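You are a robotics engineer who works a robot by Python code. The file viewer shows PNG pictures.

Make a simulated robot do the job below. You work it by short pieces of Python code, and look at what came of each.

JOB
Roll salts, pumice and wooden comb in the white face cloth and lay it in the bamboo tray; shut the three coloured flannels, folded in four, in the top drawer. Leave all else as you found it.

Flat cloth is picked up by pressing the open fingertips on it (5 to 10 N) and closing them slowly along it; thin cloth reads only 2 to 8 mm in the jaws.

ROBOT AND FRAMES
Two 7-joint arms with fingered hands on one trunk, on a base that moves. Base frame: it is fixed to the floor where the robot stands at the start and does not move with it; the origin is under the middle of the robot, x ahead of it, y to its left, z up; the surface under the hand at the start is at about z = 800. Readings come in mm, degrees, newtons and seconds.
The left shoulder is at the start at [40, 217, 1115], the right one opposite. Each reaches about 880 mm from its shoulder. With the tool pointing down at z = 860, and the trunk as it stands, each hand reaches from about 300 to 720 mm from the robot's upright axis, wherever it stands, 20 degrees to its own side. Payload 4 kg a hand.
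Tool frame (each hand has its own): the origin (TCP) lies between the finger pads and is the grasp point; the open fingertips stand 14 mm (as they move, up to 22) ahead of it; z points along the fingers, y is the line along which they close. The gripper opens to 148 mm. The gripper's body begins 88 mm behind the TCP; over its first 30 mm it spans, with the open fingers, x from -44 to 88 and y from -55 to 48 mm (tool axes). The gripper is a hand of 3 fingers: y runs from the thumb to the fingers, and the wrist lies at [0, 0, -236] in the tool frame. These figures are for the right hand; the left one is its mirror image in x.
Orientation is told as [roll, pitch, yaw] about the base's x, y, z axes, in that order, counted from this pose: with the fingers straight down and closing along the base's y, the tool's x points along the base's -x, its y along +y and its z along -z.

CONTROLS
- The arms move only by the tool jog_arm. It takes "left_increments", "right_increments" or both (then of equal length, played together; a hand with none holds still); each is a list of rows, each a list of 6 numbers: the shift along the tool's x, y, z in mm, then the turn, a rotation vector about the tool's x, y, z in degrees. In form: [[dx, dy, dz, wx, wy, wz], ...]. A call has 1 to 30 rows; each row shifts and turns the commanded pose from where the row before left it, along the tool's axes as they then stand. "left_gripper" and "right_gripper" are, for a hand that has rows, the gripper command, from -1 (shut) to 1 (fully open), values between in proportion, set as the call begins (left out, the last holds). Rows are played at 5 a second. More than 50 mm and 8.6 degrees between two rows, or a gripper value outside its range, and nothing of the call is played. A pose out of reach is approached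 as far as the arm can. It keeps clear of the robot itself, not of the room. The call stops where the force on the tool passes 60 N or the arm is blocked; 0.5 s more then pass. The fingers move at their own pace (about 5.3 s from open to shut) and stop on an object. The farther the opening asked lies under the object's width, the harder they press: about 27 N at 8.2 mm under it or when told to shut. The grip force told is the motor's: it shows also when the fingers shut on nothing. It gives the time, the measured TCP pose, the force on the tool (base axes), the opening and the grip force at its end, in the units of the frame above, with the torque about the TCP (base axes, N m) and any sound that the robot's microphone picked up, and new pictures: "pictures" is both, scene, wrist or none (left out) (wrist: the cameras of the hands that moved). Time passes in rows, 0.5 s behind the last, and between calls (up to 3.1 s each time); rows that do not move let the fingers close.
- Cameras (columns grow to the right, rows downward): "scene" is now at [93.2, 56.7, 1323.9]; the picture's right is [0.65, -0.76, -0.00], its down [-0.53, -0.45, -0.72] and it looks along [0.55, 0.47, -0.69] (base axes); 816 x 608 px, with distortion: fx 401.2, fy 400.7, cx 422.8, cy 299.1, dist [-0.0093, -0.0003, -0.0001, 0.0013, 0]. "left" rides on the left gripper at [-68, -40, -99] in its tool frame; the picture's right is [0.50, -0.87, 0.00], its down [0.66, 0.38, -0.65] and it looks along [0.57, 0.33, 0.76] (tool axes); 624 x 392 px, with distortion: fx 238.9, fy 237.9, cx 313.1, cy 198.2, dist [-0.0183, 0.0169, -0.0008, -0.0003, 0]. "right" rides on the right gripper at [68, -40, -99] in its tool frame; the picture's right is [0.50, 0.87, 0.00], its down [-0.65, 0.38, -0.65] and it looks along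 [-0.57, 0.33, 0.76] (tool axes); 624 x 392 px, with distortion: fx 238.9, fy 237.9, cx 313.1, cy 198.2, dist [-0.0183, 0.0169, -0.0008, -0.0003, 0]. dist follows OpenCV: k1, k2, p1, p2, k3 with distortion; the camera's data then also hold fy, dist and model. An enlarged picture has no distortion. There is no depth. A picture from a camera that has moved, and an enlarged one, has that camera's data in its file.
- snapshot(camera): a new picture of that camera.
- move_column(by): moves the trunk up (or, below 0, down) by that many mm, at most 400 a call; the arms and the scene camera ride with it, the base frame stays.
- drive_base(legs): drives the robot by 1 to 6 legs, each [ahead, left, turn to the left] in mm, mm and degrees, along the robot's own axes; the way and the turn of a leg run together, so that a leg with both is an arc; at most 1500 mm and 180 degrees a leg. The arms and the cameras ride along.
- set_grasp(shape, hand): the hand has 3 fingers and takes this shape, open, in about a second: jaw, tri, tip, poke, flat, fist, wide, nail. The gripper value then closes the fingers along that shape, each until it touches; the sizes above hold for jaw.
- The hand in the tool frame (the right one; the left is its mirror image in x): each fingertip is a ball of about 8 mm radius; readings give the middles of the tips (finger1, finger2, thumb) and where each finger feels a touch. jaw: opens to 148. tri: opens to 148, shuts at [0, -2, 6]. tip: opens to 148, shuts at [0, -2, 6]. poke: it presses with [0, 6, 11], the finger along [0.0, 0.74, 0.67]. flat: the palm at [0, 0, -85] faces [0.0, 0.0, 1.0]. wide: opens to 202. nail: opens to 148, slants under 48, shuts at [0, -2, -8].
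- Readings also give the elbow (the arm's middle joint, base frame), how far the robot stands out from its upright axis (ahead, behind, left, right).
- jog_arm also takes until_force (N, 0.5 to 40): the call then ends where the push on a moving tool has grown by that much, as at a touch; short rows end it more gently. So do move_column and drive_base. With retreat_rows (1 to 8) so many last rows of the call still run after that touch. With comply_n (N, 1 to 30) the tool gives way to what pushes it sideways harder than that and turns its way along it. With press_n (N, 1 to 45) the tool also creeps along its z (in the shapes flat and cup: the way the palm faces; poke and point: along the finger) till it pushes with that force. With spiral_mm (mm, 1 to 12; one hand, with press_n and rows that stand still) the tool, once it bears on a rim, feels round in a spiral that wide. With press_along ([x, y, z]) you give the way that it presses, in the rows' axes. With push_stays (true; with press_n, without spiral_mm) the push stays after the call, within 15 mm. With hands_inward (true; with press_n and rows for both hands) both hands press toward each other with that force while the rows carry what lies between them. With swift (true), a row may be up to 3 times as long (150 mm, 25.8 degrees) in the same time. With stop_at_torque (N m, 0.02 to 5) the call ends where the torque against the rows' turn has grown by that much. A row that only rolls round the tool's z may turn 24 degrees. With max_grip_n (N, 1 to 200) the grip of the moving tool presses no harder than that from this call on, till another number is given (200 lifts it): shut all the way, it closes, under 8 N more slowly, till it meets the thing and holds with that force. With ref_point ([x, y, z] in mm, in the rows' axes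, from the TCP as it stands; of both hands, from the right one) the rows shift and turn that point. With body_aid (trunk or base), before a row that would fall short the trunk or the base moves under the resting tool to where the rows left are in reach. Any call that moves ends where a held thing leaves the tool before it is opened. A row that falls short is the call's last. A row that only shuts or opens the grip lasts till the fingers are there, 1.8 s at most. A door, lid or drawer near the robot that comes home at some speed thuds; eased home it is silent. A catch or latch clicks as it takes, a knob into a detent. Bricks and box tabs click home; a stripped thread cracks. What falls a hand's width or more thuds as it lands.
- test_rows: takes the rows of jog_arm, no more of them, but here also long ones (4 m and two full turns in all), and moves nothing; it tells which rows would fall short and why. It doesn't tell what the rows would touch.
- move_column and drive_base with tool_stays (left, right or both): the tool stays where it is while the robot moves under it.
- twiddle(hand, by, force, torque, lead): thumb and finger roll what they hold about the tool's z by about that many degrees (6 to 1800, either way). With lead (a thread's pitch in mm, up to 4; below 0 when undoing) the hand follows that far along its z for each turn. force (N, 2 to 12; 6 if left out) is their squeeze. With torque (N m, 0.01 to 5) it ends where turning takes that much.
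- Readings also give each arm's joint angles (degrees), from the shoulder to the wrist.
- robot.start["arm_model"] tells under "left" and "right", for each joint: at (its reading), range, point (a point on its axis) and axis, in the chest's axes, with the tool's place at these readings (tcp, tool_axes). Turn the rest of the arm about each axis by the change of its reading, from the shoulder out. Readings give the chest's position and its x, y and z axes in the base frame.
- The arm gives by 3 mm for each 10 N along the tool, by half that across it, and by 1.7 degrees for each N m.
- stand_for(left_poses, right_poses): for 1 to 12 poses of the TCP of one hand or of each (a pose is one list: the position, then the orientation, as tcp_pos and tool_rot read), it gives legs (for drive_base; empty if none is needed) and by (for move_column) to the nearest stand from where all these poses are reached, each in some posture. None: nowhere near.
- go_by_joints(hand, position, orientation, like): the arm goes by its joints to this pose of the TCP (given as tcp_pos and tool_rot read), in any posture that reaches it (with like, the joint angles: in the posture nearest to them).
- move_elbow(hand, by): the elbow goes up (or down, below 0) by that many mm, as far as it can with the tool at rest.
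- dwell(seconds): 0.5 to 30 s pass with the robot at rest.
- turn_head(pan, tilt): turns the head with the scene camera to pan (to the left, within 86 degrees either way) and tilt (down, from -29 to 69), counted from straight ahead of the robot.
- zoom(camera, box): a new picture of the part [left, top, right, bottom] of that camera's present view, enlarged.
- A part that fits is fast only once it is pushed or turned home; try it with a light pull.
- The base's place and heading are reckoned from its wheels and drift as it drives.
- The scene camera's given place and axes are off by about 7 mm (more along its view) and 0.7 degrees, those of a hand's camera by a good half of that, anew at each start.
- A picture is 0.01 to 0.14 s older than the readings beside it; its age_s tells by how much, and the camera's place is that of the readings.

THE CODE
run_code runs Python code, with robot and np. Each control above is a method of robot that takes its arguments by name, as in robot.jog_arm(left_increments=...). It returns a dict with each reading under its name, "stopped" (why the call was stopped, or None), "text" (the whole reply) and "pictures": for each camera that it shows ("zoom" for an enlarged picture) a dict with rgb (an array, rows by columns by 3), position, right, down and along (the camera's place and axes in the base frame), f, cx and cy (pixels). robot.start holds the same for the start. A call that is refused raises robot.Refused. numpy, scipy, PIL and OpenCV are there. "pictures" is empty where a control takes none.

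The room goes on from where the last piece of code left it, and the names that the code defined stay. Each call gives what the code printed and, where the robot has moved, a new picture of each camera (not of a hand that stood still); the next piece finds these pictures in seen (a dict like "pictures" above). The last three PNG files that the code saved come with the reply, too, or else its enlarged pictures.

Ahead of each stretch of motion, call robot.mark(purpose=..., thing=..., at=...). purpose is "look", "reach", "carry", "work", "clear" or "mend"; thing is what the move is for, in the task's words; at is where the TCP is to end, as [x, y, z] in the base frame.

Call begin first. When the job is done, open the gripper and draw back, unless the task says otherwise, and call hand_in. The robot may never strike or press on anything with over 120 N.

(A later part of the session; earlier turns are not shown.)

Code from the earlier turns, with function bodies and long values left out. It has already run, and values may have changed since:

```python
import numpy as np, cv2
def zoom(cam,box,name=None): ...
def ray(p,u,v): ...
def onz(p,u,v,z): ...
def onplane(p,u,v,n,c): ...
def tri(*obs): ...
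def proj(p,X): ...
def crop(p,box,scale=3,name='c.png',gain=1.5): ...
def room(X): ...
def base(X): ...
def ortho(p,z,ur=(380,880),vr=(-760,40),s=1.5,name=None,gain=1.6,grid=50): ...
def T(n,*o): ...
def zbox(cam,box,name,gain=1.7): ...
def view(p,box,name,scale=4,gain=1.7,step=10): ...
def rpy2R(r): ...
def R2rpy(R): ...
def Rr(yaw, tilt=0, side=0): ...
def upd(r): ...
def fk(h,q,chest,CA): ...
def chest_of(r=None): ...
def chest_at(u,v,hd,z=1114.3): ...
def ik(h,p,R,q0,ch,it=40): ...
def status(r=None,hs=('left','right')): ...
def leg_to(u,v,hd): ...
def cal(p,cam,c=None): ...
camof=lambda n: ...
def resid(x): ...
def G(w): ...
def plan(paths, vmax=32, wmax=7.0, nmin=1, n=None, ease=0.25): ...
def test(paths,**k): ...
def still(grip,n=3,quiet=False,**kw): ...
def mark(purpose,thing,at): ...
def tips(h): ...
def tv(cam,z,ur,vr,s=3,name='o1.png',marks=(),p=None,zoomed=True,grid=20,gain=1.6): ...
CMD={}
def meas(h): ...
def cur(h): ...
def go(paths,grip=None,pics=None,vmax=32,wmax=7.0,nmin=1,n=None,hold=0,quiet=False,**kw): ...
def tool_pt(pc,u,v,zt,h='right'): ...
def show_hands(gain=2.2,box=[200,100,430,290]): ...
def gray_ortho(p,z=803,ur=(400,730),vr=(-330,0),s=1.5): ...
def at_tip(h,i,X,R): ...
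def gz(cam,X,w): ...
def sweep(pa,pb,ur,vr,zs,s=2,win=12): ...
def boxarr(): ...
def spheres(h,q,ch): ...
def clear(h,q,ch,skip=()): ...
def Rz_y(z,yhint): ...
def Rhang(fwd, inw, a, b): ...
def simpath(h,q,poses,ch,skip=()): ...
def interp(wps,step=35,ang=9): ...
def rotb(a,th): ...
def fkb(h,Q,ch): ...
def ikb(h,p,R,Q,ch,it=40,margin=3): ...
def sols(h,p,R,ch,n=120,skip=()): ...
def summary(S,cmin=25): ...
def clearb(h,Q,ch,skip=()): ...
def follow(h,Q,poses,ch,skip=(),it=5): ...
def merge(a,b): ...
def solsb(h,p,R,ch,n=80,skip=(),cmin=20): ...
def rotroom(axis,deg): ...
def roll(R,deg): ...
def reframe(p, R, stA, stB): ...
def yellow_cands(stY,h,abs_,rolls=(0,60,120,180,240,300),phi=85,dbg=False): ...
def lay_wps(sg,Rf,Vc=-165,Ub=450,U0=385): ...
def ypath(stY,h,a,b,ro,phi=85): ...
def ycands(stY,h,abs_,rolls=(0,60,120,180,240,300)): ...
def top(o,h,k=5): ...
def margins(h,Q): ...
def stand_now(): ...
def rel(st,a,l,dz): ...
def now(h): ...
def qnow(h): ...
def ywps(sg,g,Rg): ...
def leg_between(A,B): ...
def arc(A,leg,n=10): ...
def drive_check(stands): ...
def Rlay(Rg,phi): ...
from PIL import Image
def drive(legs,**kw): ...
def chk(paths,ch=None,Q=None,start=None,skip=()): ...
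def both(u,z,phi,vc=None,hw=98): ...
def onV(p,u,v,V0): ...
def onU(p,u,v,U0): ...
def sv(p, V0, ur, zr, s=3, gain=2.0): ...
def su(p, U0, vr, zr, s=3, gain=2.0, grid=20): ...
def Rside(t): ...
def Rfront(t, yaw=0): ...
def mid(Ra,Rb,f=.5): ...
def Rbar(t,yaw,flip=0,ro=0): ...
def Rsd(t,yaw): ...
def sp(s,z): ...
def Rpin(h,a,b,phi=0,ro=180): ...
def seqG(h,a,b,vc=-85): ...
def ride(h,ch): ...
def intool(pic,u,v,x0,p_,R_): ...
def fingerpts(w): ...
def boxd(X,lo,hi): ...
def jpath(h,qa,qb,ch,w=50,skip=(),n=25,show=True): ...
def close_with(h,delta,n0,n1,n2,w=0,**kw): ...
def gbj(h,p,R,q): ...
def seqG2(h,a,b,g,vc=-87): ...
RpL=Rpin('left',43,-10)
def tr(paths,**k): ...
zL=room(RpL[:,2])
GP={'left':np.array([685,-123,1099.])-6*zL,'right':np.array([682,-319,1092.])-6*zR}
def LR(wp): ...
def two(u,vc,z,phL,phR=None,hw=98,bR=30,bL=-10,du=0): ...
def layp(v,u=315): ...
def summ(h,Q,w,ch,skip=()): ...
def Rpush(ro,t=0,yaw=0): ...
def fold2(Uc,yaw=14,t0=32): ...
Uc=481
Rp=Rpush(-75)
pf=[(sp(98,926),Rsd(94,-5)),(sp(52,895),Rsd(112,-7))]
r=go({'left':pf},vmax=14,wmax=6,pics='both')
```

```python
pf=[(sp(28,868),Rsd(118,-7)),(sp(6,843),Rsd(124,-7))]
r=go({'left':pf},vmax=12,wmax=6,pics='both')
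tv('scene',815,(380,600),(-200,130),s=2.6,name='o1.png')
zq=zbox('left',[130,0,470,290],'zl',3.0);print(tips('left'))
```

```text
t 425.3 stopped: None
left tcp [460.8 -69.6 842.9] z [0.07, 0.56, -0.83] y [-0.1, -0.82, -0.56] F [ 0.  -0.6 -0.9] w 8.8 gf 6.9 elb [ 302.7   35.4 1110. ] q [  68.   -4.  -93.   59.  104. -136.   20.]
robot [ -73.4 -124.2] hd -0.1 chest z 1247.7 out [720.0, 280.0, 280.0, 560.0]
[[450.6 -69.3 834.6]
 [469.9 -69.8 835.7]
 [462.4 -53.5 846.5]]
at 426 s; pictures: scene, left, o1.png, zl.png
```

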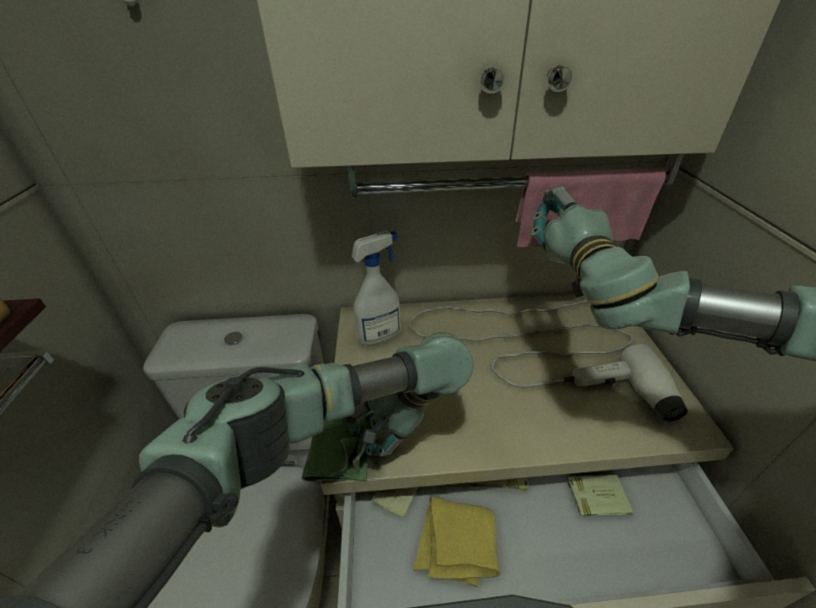

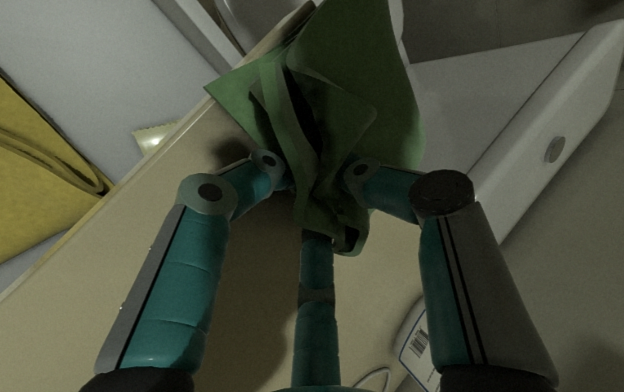

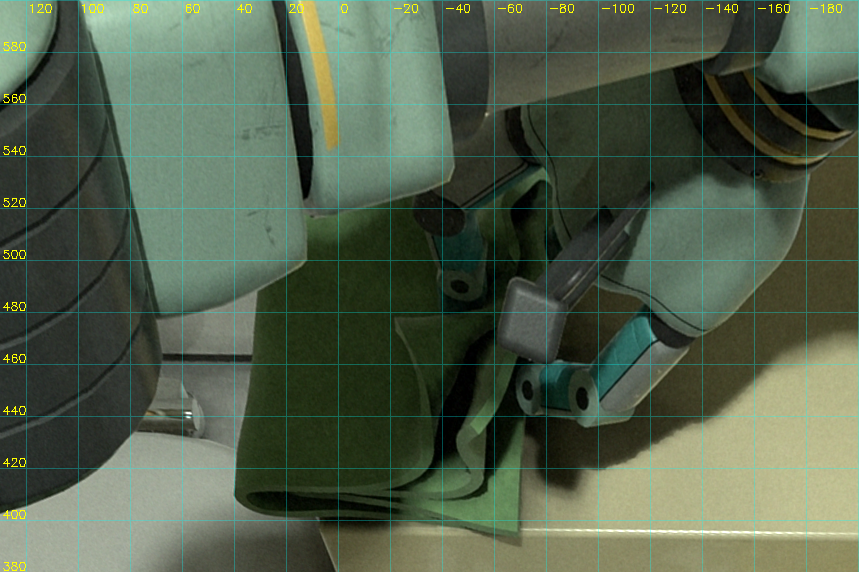

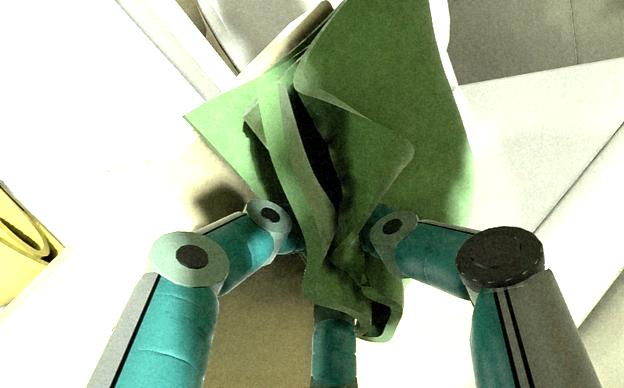

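```python
pf=[(sp(6,838),Rsd(136,-7))]
chk({'left':pf+[(sp(-22,848),Rsd(130,-7)),(sp(-18,900),Rsd(108,-5)),([465,-10,925],Rsd(80,0))]})
mark('clear','green flannel',[465,-10,925])
r=go({'left':pf},n=3,quiet=True)
r=still({'left':32},n=5,quiet=True)
r=go({'left':[(sp(-22,848),Rsd(130,-7)),(sp(-18,900),Rsd(108,-5)),([465,0,925],Rsd(78,0))]},vmax=18,wmax=7,pics='both')
tv('scene',815,(380,600),(-200,130),s=2.6,name='o1.png')
zq=zbox('left',[200,0,470,220],'zl',2.4)
```

```text
left [461. -69. 838.] {'err': 0, 'cl': 60, 'lim': 8, 'jump': 9, 'tot': 19} [  65.  -15.  -98.   40.  100. -138.   15.] elb [ 281.  -29. 1099.]
left [457. -97. 848.] {'err': 0, 'cl': 74, 'lim': 9, 'jump': 4, 'tot': 4} [  67.  -14.  -95.   44.  103. -138.   16.] elb [ 287.  -27. 1110.]
left [458. -93. 900.] {'err': 0, 'cl': 96, 'lim': 15, 'jump': 12, 'tot': 27} [  72.    3.  -83.   71.  111. -133.   20.] elb [ 318.   80. 1136.]
left [465 -10 925] {'err': 0, 'cl': 105, 'lim': 33, 'jump': 7, 'tot': 25} [  62.   26.  -61.   88.  110. -118.    3.] elb [ 277.  231. 1105.]
t 433.5 stopped: None
left tcp [465.3   0.7 924.6] z [-0.0, -0.21, -0.98] y [-0.0, -0.98, 0.21] F [-0.3 -0.5 -0.3] w 33.8 gf 0.1 elb [ 267.2  243.3 1098. ] q [  60.   28.  -58.   90.  110. -118.    1.]
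robot [ -73.4 -124.2] hd -0.1 chest z 1248.7 out [720.0, 280.0, 440.0, 560.0]
at 434 s; pictures: scene, left, o1.png, zl.png
```

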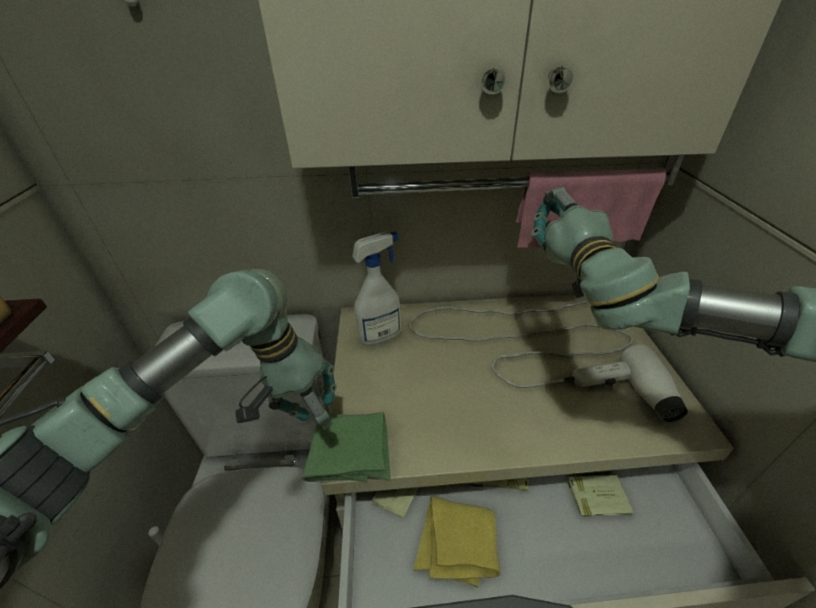

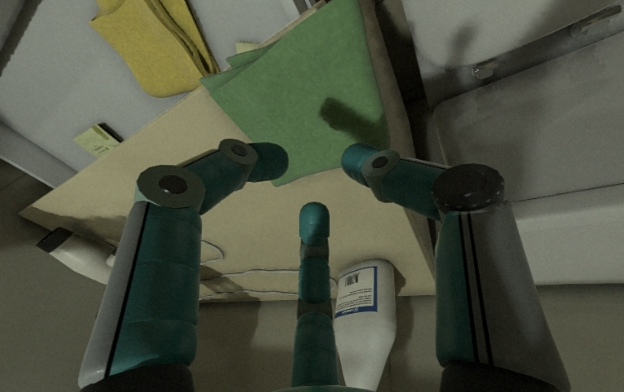

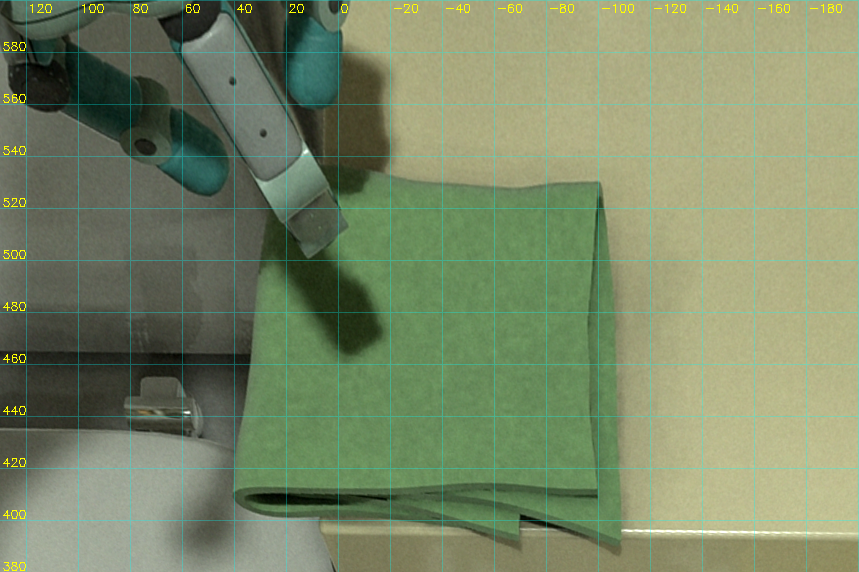

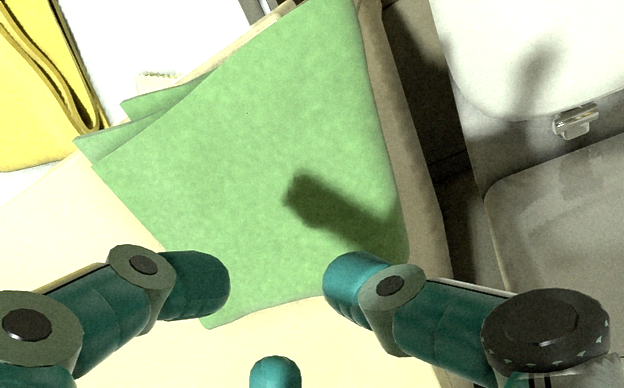

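```python
Rg4=Rsd(28,0);gG=np.array([465,13,821.])
w=[([463,50,875],Rsd(55,0)),([463,62,824],Rg4)]
chk({'left':w+[(gG,Rg4)]})
mark('reach','green flannel',gG)
r=go({'left':w},grip={'left':88},vmax=18,wmax=7,pics='both')
print(tips('left'))
zq=cal(zbox('left',[200,40,440,300],'zl',2.6),'left')
Image.fromarray(sv(zq,28,(380,560),(760,860),s=5,gain=3)).save('o2.png')
```

```text
left [463  50 875] {'err': 0, 'cl': 58, 'lim': 52, 'jump': 11, 'tot': 33} [  43.   34.  -38.   80.  112. -102.  -32.] elb [ 202.  281. 1037.]
left [463  62 824] {'err': 0, 'cl': 62, 'lim': 33, 'jump': 11, 'tot': 37} [  38.   27.  -25.   49.  131. -104.  -66.] elb [ 193.  248. 1004.]
left [465.  13. 821.] {'err': 0, 'cl': 55, 'lim': 35, 'jump': 3, 'tot': 6} [ 36.  24. -26.  54. 127. -99. -64.] elb [192. 228. 992.]
t 436.1 stopped: None
left tcp [462.8  62.  823.2] z [0.0, -0.88, -0.47] y [-0.0, -0.47, 0.88] F [-1.  -0.6  0.9] w 87.4 gf 0.0 elb [ 187.2  253.1 1003. ] q [  37.   28.  -26.   51.  132. -103.  -66.]
robot [ -73.4 -124.2] hd -0.1 chest z 1248.7 out [720.0, 280.0, 460.0, 560.0]
[[417.6  44.4 843.2]
 [507.9  44.5 843.4]
 [462.2  81.7 774.7]]
at 436 s; pictures: scene, left, zl.png, o2.png
```

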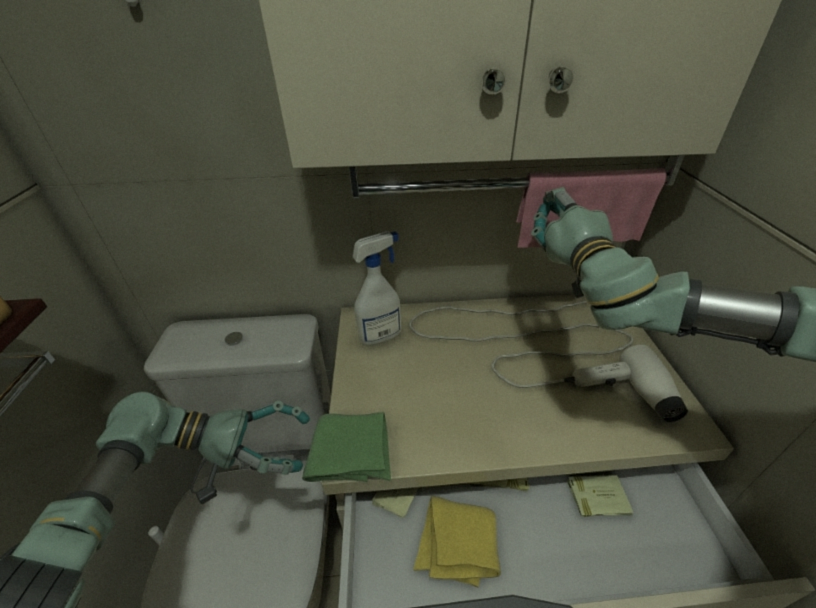

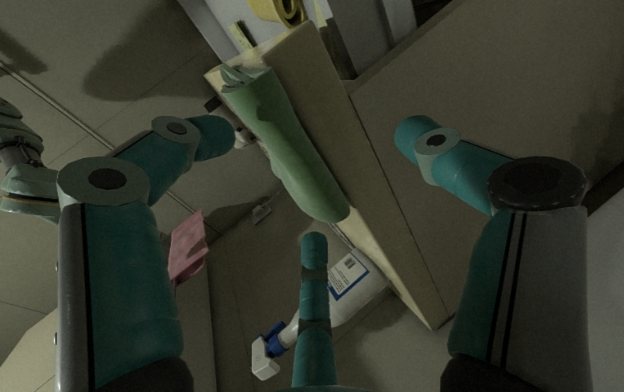

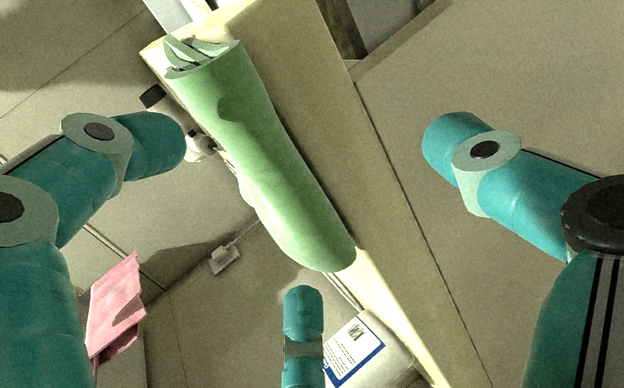

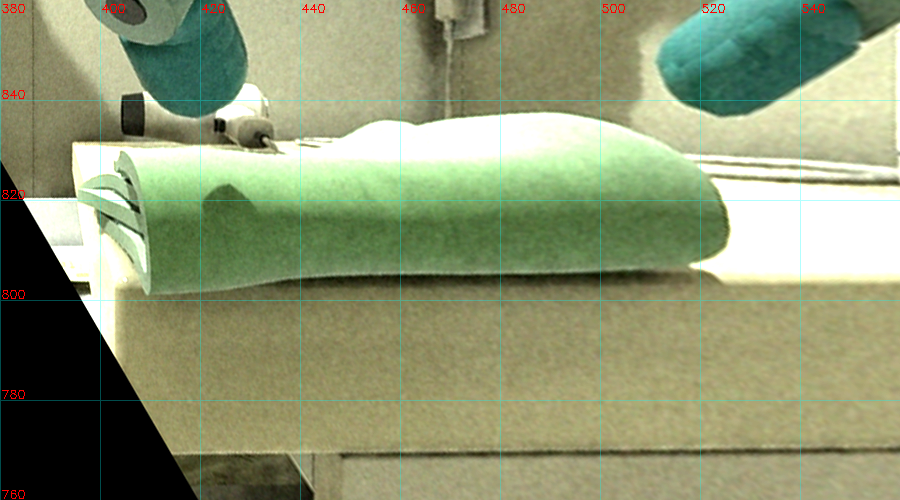

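```python
gG=np.array([464,10.5,830.])
r=go({'left':[([464,40,830],Rg4),(gG,Rg4)]},vmax=16,quiet=True)
r=still({'left':0},n=16,max_grip_n=15,pictures='both')
print(tips('left'),r['left_fingertips'])
zq=zbox('left',[200,40,440,300],'zl',2.6);zq=zbox('scene',[270,385,420,497],'zs',2.0)
```

```text
t 444.1 stopped: None
left tcp [464.   10.  830.4] z [0.0, -0.88, -0.47] y [-0.0, -0.47, 0.88] F [-0.6 -0.4  1.2] w 5.8 gf 15.1 elb [184.3 237.3 991. ] q [ 35.  25. -27.  59. 127. -97. -61.]
robot [ -73.4 -124.2] hd -0.1 chest z 1248.7 out [720.0, 280.0, 430.0, 560.0]
[[450.2  -0.4 834.1]
 [474.9   0.2 833.5]
 [464.5  10.3 815.9]] [[-13.8, 8.2, 7.4], [10.9, 7.3, 7.2], [0.5, -12.9, 6.6]]
at 444 s; pictures: scene, left, zl.png, zs.png
```

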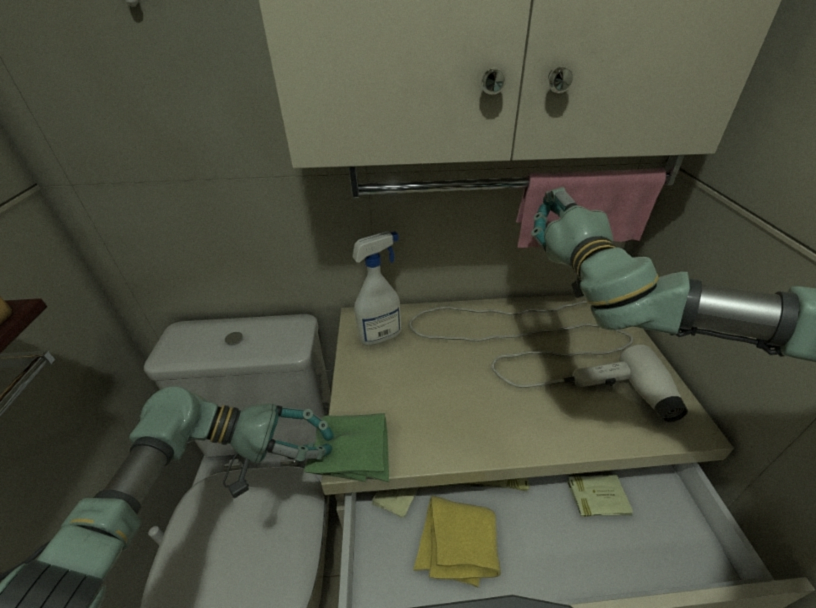

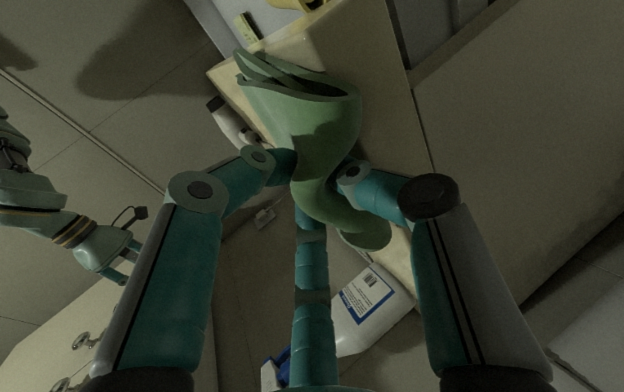

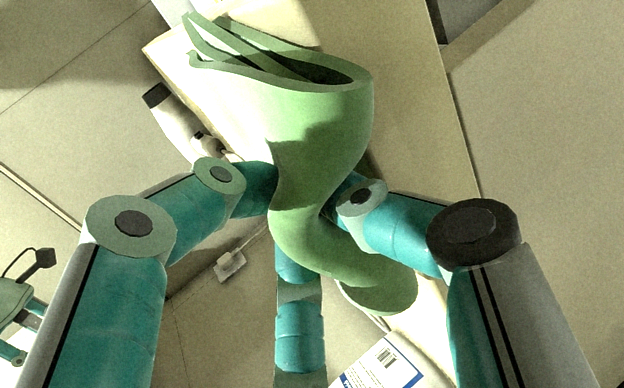

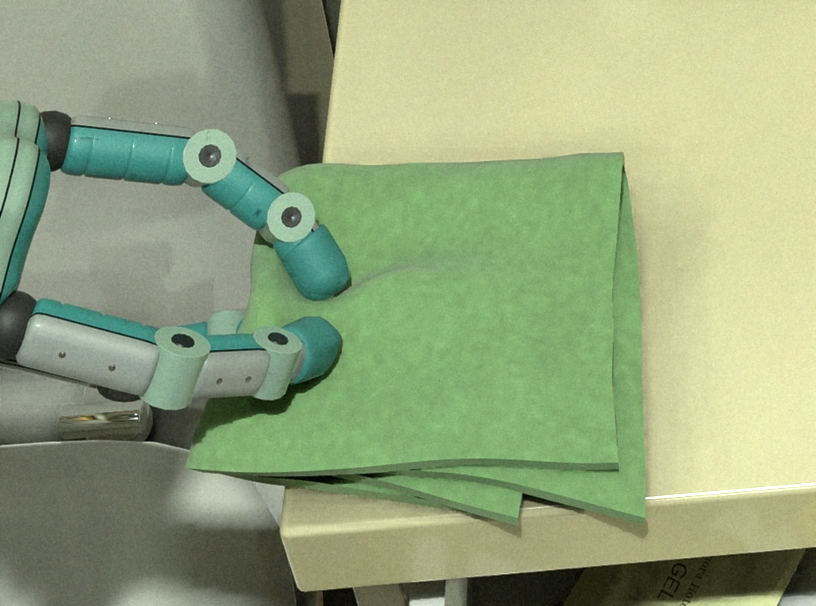

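```python
w=[([455,0,895],Rsd(35,0)),([385,-110,925],Rsd(40,0)),([325,-290,880],Rsd(45,-3)),([318,-378,830],Rsd(48,-4))]
w2=[([318,-375,785],Rsd(48,-4)),([318,-350,752],Rsd(52,-4)),([318,-328,735],Rsd(62,-4)),([318,-330,738],Rsd(78,-4))]
chk({'left':w+w2},skip=('dfloor',))
mark('carry','green flannel',w2[-1][0])
r=go({'left':w},vmax=24,wmax=6,pics='both')
zq=zbox('left',[170,0,470,300],'zl',3.0);zq=zbox('scene',[430,430,650,595],'zs',2.2)
```

```text
left [455   0 895] {'err': 0, 'cl': 74, 'lim': 39, 'jump': 10, 'tot': 19} [ 38.  31. -32.  77. 123. -95. -43.] elb [ 186.  267. 1011.]
left [ 385 -110  925] {'err': 0, 'cl': 77, 'lim': 41, 'jump': 8, 'tot': 29} [ 36.  28. -41. 103. 105. -88. -17.] elb [184. 247. 995.]
left [ 325 -290  880] {'err': 0, 'cl': 65, 'lim': 28, 'jump': 4, 'tot': 25} [ 35.   5. -54.  98.  82. -87.  -4.] elb [195. 103. 961.]
left [ 318 -378  830] {'err': 0, 'cl': 18, 'lim': 15, 'jump': 7, 'tot': 19} [ 35.  -8. -58.  79.  72. -81. -11.] elb [185.  15. 964.]
left [ 318 -375  785] {'err': 0, 'cl': 7, 'lim': 14, 'jump': 4, 'tot': 9} [ 32.  -9. -58.  72.  69. -74. -20.] elb [172.  13. 955.]
left [ 318 -350  752] {'err': 0, 'cl': 8, 'lim': 15, 'jump': 1, 'tot': 2} [ 31.  -7. -59.  71.  68. -75. -21.] elb [168.  24. 950.]
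left [ 318 -328  735] {'err': 0, 'cl': 11, 'lim': 15, 'jump': 4, 'tot': 8} [ 33.  -8. -62.  70.  65. -83. -13.] elb [176.  18. 957.]
left [ 318 -330  738] {'err': 0, 'cl': 10, 'lim': 7, 'jump': 8, 'tot': 15} [ 38. -16. -66.  61.  64. -97.   0.] elb [190. -35. 987.]
t 449.8 stopped: None
left tcp [ 318.7 -379.1  831.5] z [-0.05, -0.67, -0.74] y [-0.05, -0.74, 0.67] F [-0.6  0.5  0.2] w 6.2 gf 15.4 elb [184.8  17.6 963. ] q [ 34.  -8. -58.  81.  72. -82. -10.]
robot [ -73.4 -124.2] hd -0.1 chest z 1248.0 out [720.0, 280.0, 280.0, 560.0]
at 450 s; pictures: scene, left, zl.png, zs.png
```

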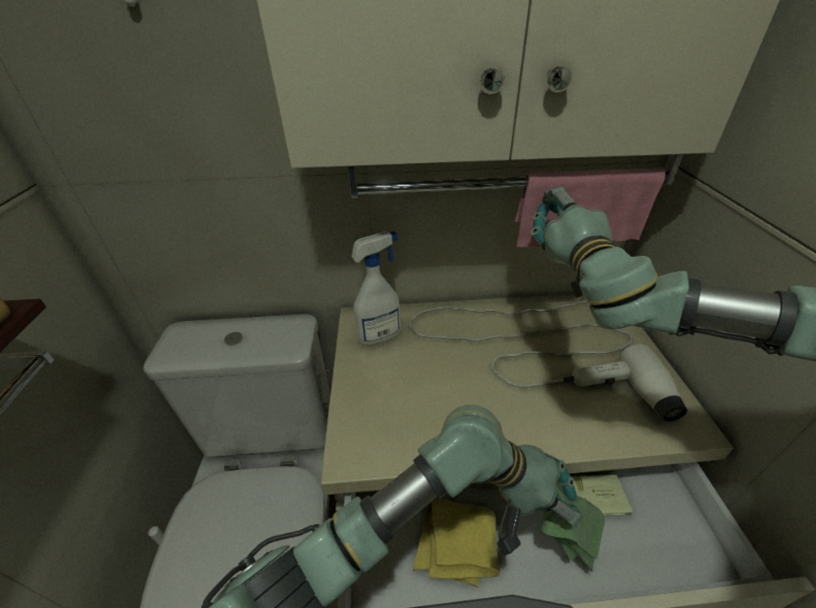

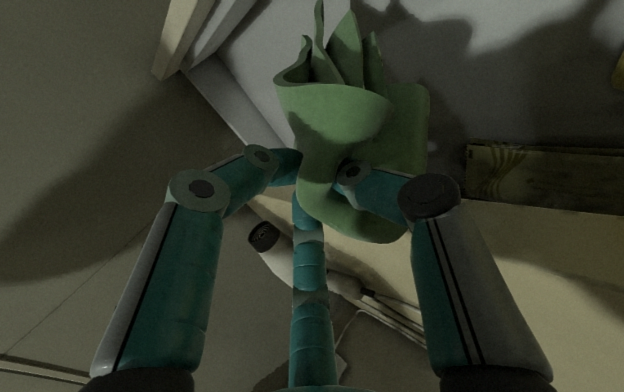

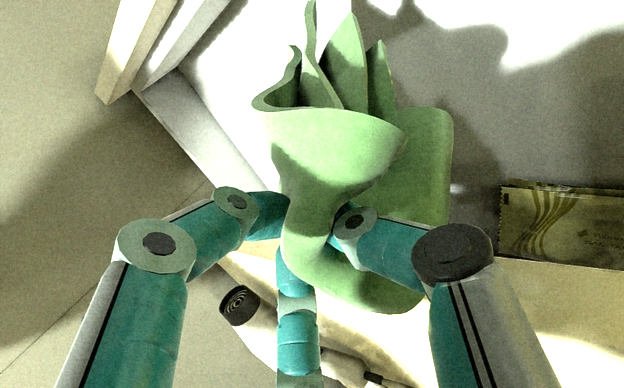

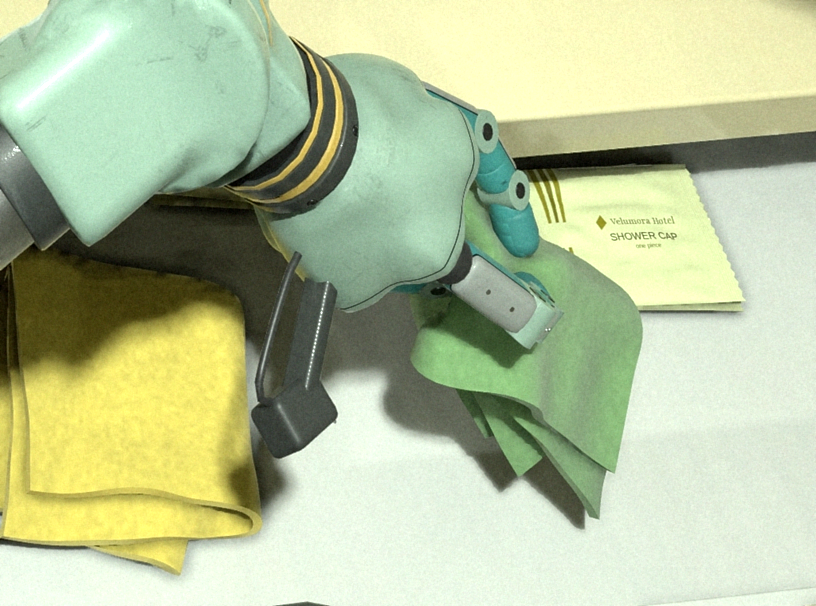

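```python
w2=[([320,-388,800],Rsd(44,-4)),([320,-374,774],Rsd(42,-4)),([320,-350,752],Rsd(46,-4)),([320,-326,737],Rsd(55,-4))]
tr({'left':w2},vmax=12)
r=go({'left':w2},vmax=12,wmax=5,pics='both')
zq=zbox('left',[170,0,470,300],'zl',3.0);zq=zbox('scene',[410,435,630,600],'zs',2.2)
```

```text
13 rows: every row is in reach
left 
t 453.2 stopped: None
left tcp [ 320.3 -325.4  736.9] z [-0.04, -0.57, -0.82] y [-0.06, -0.82, 0.57] F [-0.7 -0.7  0.5] w 6.2 gf 15.5 elb [164.2  38.2 945. ] q [ 30.  -5. -59.  73.  67. -78. -19.]
robot [ -73.4 -124.2] hd -0.1 chest z 1248.7 out [720.0, 280.0, 280.0, 560.0]
at 453 s; pictures: scene, left, zl.png, zs.png
```

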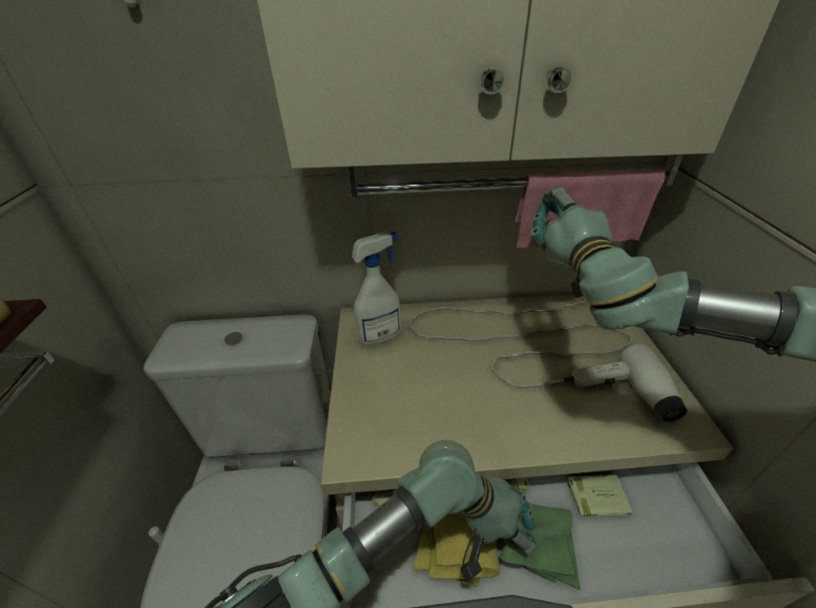

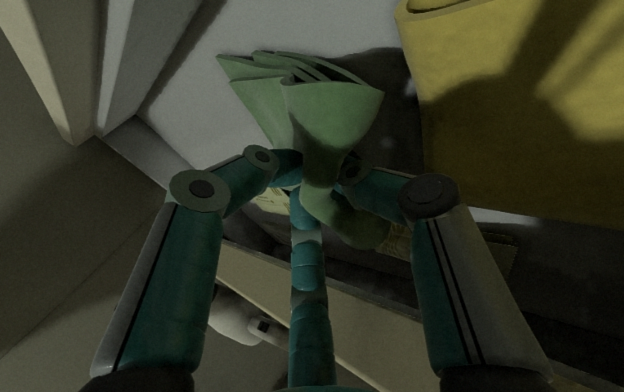

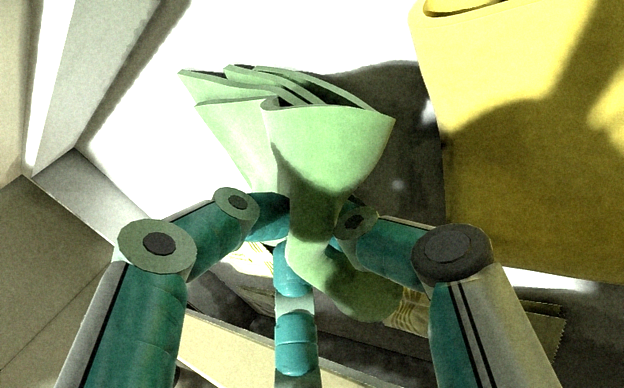

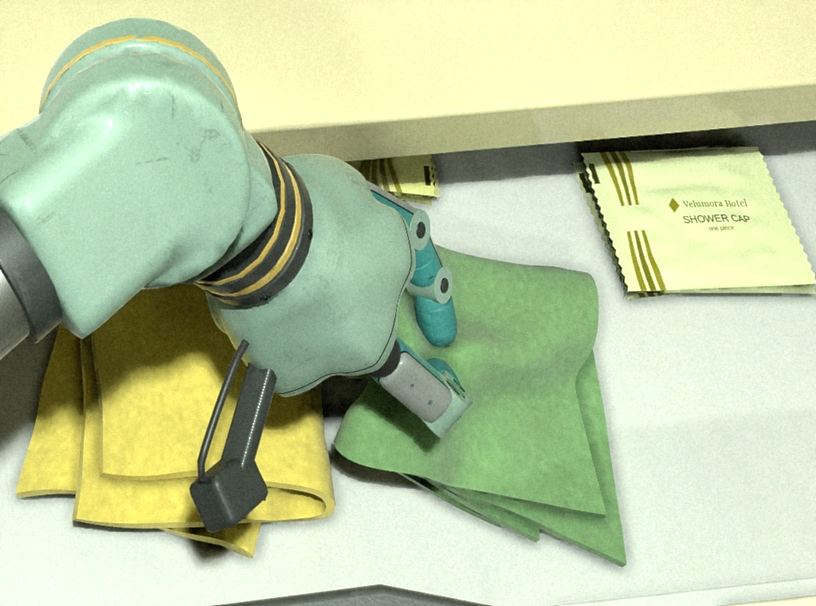

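```python
Rl=Rsd(78,-4)
tr({'left':[([320,-332,735],Rl),([320,-328,800],Rl)]},vmax=12)
r=go({'left':[([320,-332,735],Rl)]},wmax=7,quiet=True)
mark('clear','green flannel',[325,-270,860])
r=still({'left':40},n=5,quiet=True)
r=go({'left':[([320,-328,790],Rl),([335,-250,870],Rsd(62,0))]},vmax=16,pics='both')
zq=zbox('scene',[400,440,620,605],'zs',2.2)
```

```text
11 rows: every row is in reach
left 
t 460.4 stopped: None
left tcp [ 334.7 -249.8  869.1] z [-0.0, -0.47, -0.88] y [0.0, -0.88, 0.47] F [-1.  -0.7  0.2] w 40.4 gf 0.2 elb [ 256.2  125.4 1025. ] q [ 50.   9. -71. 100.  85. -93.  17.]
robot [ -73.4 -124.2] hd -0.1 chest z 1248.5 out [720.0, 280.0, 310.0, 560.0]
at 460 s; pictures: scene, left, zs.png
```

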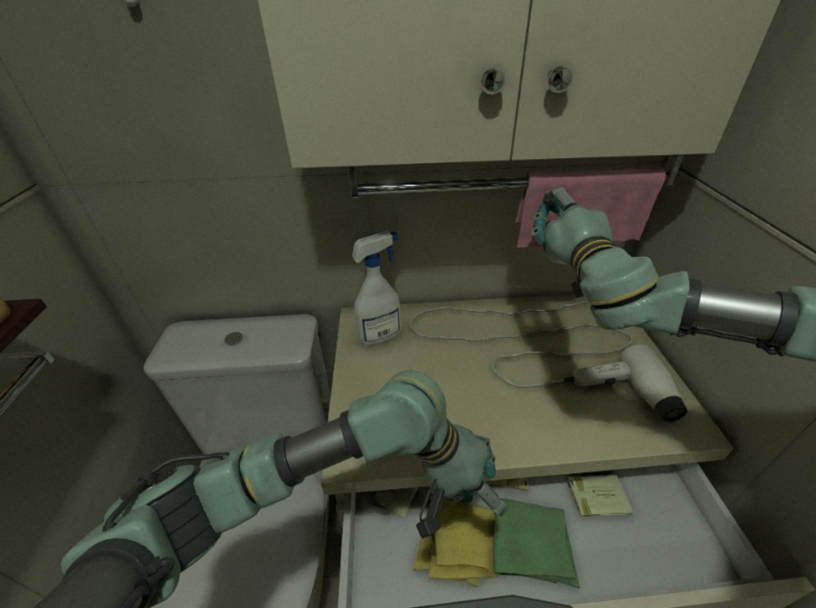

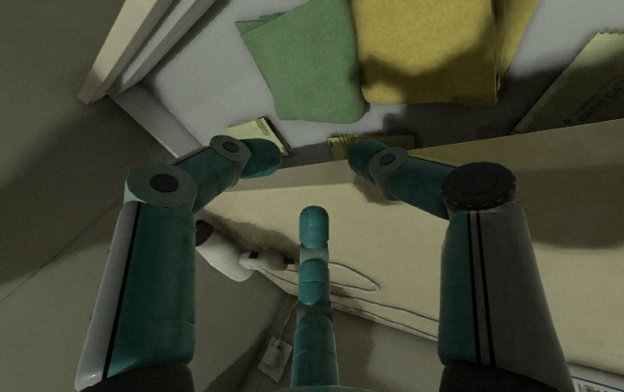

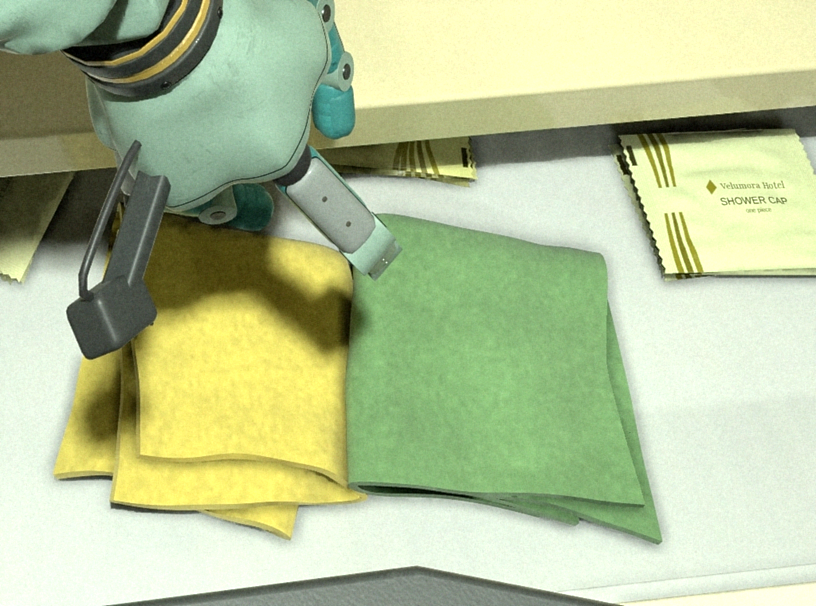

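```python
za=cal(zbox('scene',[335,150,565,260],'za',2.2),'scene')
zb=cal(zbox('right',[320,90,624,281],'zb',2.8),'right')
```

```text
at 460 s; pictures: za.png, zb.png
```

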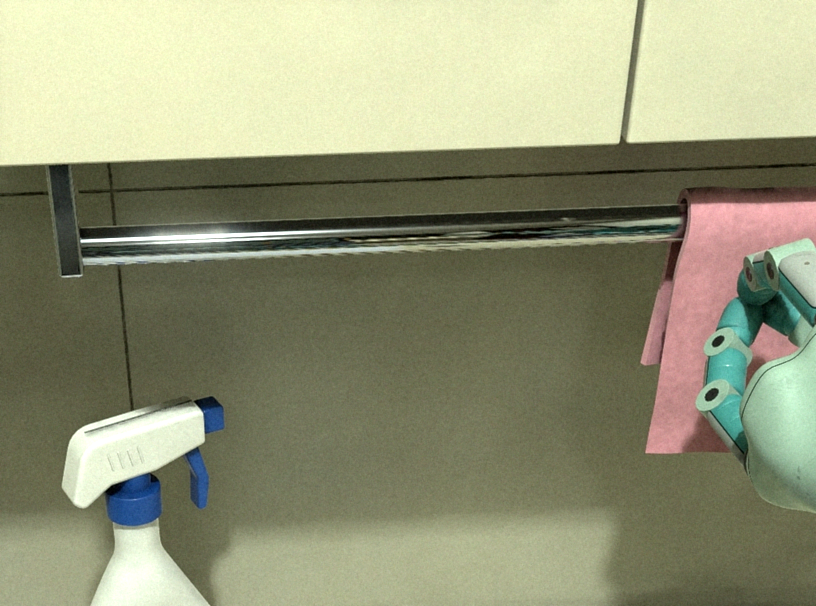

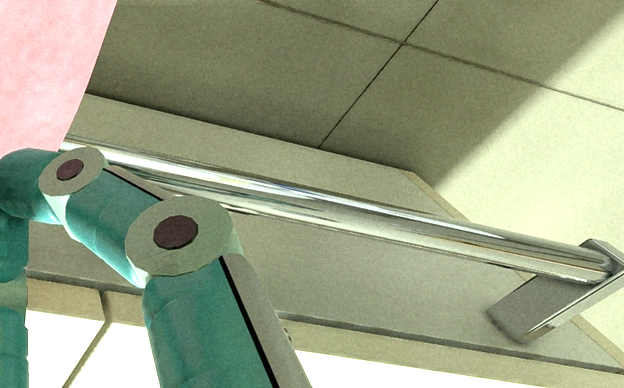

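```python
o,d1=ray(zb,260,195);_,d2=ray(zb,590,264);n=room(np.cross(d1,d2));o=room(o)
for px in[(85,246),(400,234),(680,223)]:
    oc,d=ray(za,*px);oc=room(oc);d=room(d);print(oc+d*((o-oc)@n)/(d@n))
print(onU(za,688,225,688),onU(za,646,452,682),onU(za,400,215,697),onU(za,400,253,697))
print(tips('right'))
Rl0=now('left')[1]
wL=[([430,-120,980],mid(Rl0,RpL,.45)),([560,-75,1075],mid(RpL,Rl0,.1)),(GP['left']-60*zL,RpL)]
chk({'left':wL})
```

```text
[ 700.2  -88.3 1199. ]
[ 696.4 -239.  1199.6]
[ 693.2 -376.  1200.2]
[ 688.  -378.2 1201.1] [ 682.  -373.2 1078.5] [ 697.  -238.8 1208.8] [ 697.  -239.4 1189.7]
[[ 636.5 -394.8 1178.3]
 [ 637.2 -398.9 1190.7]
 [ 635.9 -408.1 1181.8]]
left [ 430 -120  980] {'err': 0, 'cl': 79, 'lim': 22, 'jump': 7, 'tot': 30} [ 51.  31. -61. 122.  66. -84.  -8.] elb [ 233.  257. 1056.]
left [ 560  -75 1075] {'err': 0, 'cl': 47, 'lim': 23, 'jump': 12, 'tot': 49} [ 51.  36. -55. 107.  44. -39. -54.] elb [ 219.  289. 1067.]
left [ 637.  -79. 1107.] {'err': 0, 'cl': 54, 'lim': 43, 'jump': 8, 'tot': 21} [ 62.  33. -64.  88.  50. -18. -72.] elb [ 259.  267. 1109.]
at 460 s; pictures: none, as the robot has not moved
```

```python
mark('reach','pink flannel',[667,-403,1199])
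r=go({'right':[([658,-403,1199],Rp)],'left':[([385,-180,925],mid(Rl0,RpL,.22))]},vmax=16,quiet=True)
mark('work','pink flannel',[672,-135,1199])
p,R=meas('right');d=R.T@base([4.,266,0]);N=22
wt=np.minimum(1,np.minimum(np.arange(N)+.5,N-np.arange(N)-.5)/3);wt/=wt.sum()
rows=[[0.]*6]*6+[[*(d*k).round(3).tolist(),0,0,0] for k in wt]
r=upd(robot.jog_arm(right_increments=rows,press_n=4,pictures='both'));CMD.clear();status(r);print(r['text'][-700:])
```

```text
t 469.5 stopped: None
left tcp [ 385.3 -178.5  925.4] z [0.25, -0.49, -0.83] y [-0.22, -0.87, 0.45] F [-1.3 -0.5 -0.3] w 40.4 gf 0.0 elb [ 256.   198.7 1047. ] q [ 53.  21. -68. 115.  77. -92.   9.]
right tcp [ 674.4 -135.4 1199.7] z [1.0, -0.01, 0.0] y [0.0, 0.97, 0.26] F [-0.8  0.2 -1.4] w 0.0 gf 3.7 elb [ 326.4 -392.2 1190. ] q [ 80.  13. -84.  88.  16. -88.  37.]
robot [ -73.4 -124.2] hd -0.1 chest z 1248.5 out [760.0, 280.0, 390.0, 330.0]
_tool_rot: [91.1, -75.2, -77.3]
right_contact_force: [-0.8, 0.0, -1.4]
right_ft_torque: [0.06, -0.23, -0.07]
right_gripper_width: 0.0
right_finger_force: 3.7
right_shape: jaw
right_fingertips: [[7.3, 5.1, 5.6], [-5.8, 4.4, 6.3], [0.4, -6.8, 4.9]]
right_joint angles: [80.0, 13.0, -83.7, 87.5, 16.3, -88.0, 37.0]
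right_elbow: [412.0, -301.0, 1190.0]
right joints allow a turn about the tool's z of: [190.0, -260.0]
trunk travel left (down, up): [-419.0, 87.0]
robot x, y, heading: [-41.0, -138.3, 14.0]
stands out: [760.0, 280.0, 390.0, 330.0]
chest position: [-33.5, -134.8, 1248.5]
chest axes: [[0.97, 0.2429, -0.0049], [-0.2429, 0.9701, -0.0002], [0.0047, 0.0014, 1.0]]
head pan, tilt: [-5.0, 38.0]
at 470 s; pictures: scene, right, left
```

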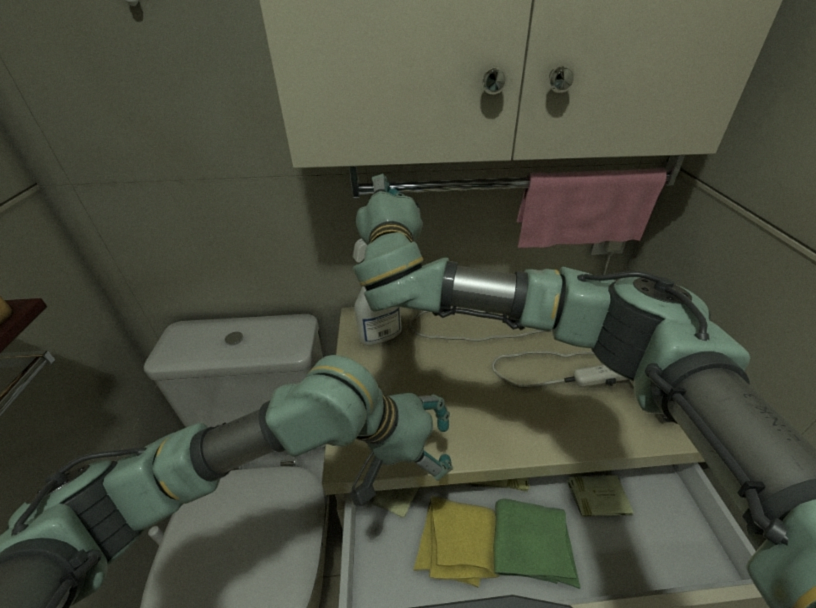

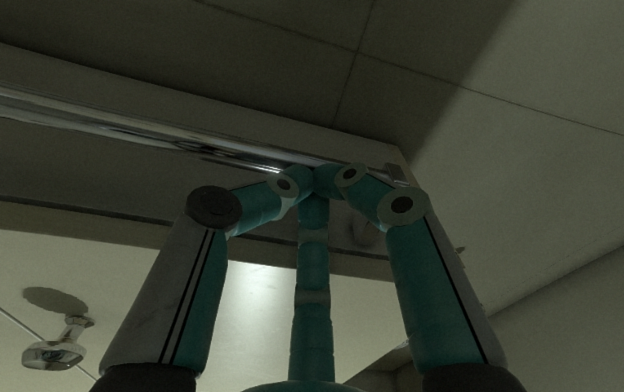

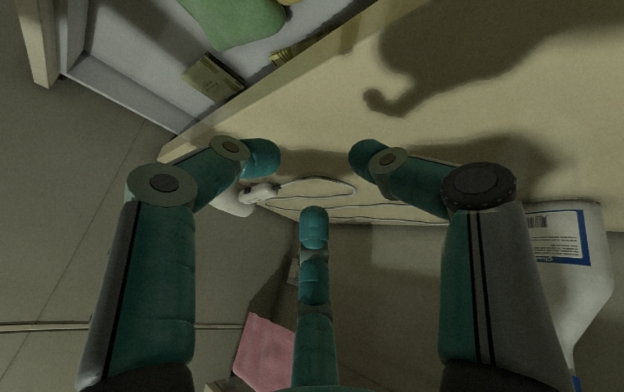

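```python
print(r['text'][:900]);print({k:v for k,v in r.items() if k not in('pictures','text') and not k.startswith('left')})
za=cal(zbox('scene',[490,150,690,270],'za',2.2),'scene')
zb=cal(zbox('right',[200,100,440,250],'zb',2.8),'right')
```

```text
clock: 469.5
left_tcp_pos: [417.1, -79.4, 925.4]
left_tool_rot: [28.2, 19.2, -170.3]
left_contact_force: [-1.1, -0.8, -0.3]
left_ft_torque: [0.06, -0.19, 0.04]
left_gripper_width: 40.4
left_finger_force: 0.0
left_shape: jaw
left_fingertips: [[-23.9, 14.5, 5.7], [23.4, 13.7, 6.7], [-0.9, -28.0, 5.3]]
left_joint angles: [53.0, 21.0, -67.8, 114.7, 76.9, -92.1, 9.2]
left_elbow: [200.0, 255.0, 1047.0]
right_tcp_pos: [687.1, 32.7, 1199.7]
right_tool_rot: [91.1, -75.2, -77.3]
right_contact_force: [-0.8, 0.0, -1.4]
right_ft_torque: [0.06, -0.23, -0.07]
right_gripper_width: 0.0
right_finger_force: 3.7
right_shape: jaw
right_fingertips: [[7.3, 5.1, 5.6], [-5.8, 4.4, 6.3], [0.4, -6.8, 4.9]]
right_joint angles: [80.0, 13.0, -83.7, 87.5, 16.3, -88.0, 37.0]
right_elbow: [412.0, -301.0, 1190.0]
right joints allow a turn about the tool's z of: [190.0, -260.0]
trunk travel left (down, up): [-419.0, 87.0]
{'stopped': None, 'clock': 469.5, 'right_tcp_pos': [687.1, 32.7, 1199.7], 'right_tool_rot': [91.1, -75.2, -77.3], 'right_contact_force': [-0.8, 0.0, -1.4], 'right_ft_torque': [0.06, -0.23, -0.07], 'right_gripper_width': 0.0, 'right_finger_force': 3.7, 'right_shape': 'jaw', 'right_fingertips': [[7.3, 5.1, 5.6], [-5.8, 4.4, 6.3], [0.4, -6.8, 4.9]], 'right_joint angles': [80.0, 13.0, -83.7, 87.5, 16.3, -88.0, 37.0], 'right_elbow': [412.0, -301.0, 1190.0], "right joints allow a turn about the tool's z of": [190.0, -260.0], 'trunk travel left (down, up)': [-419.0, 87.0], 'robot x, y, heading': [-41.0, -138.3, 14.0], 'stands out': [760.0, 280.0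, 390.0, 330.0], 'chest position': [-33.5, -134.8, 1248.5], 'chest axes': [[0.97, 0.2429, -0.0049], [-0.2429, 0.9701, -0.0002], [0.0047, 0.0014, 1.0]], 'head pan, tilt': [-5.0, 38.0]}
at 470 s; pictures: za.png, zb.png
```

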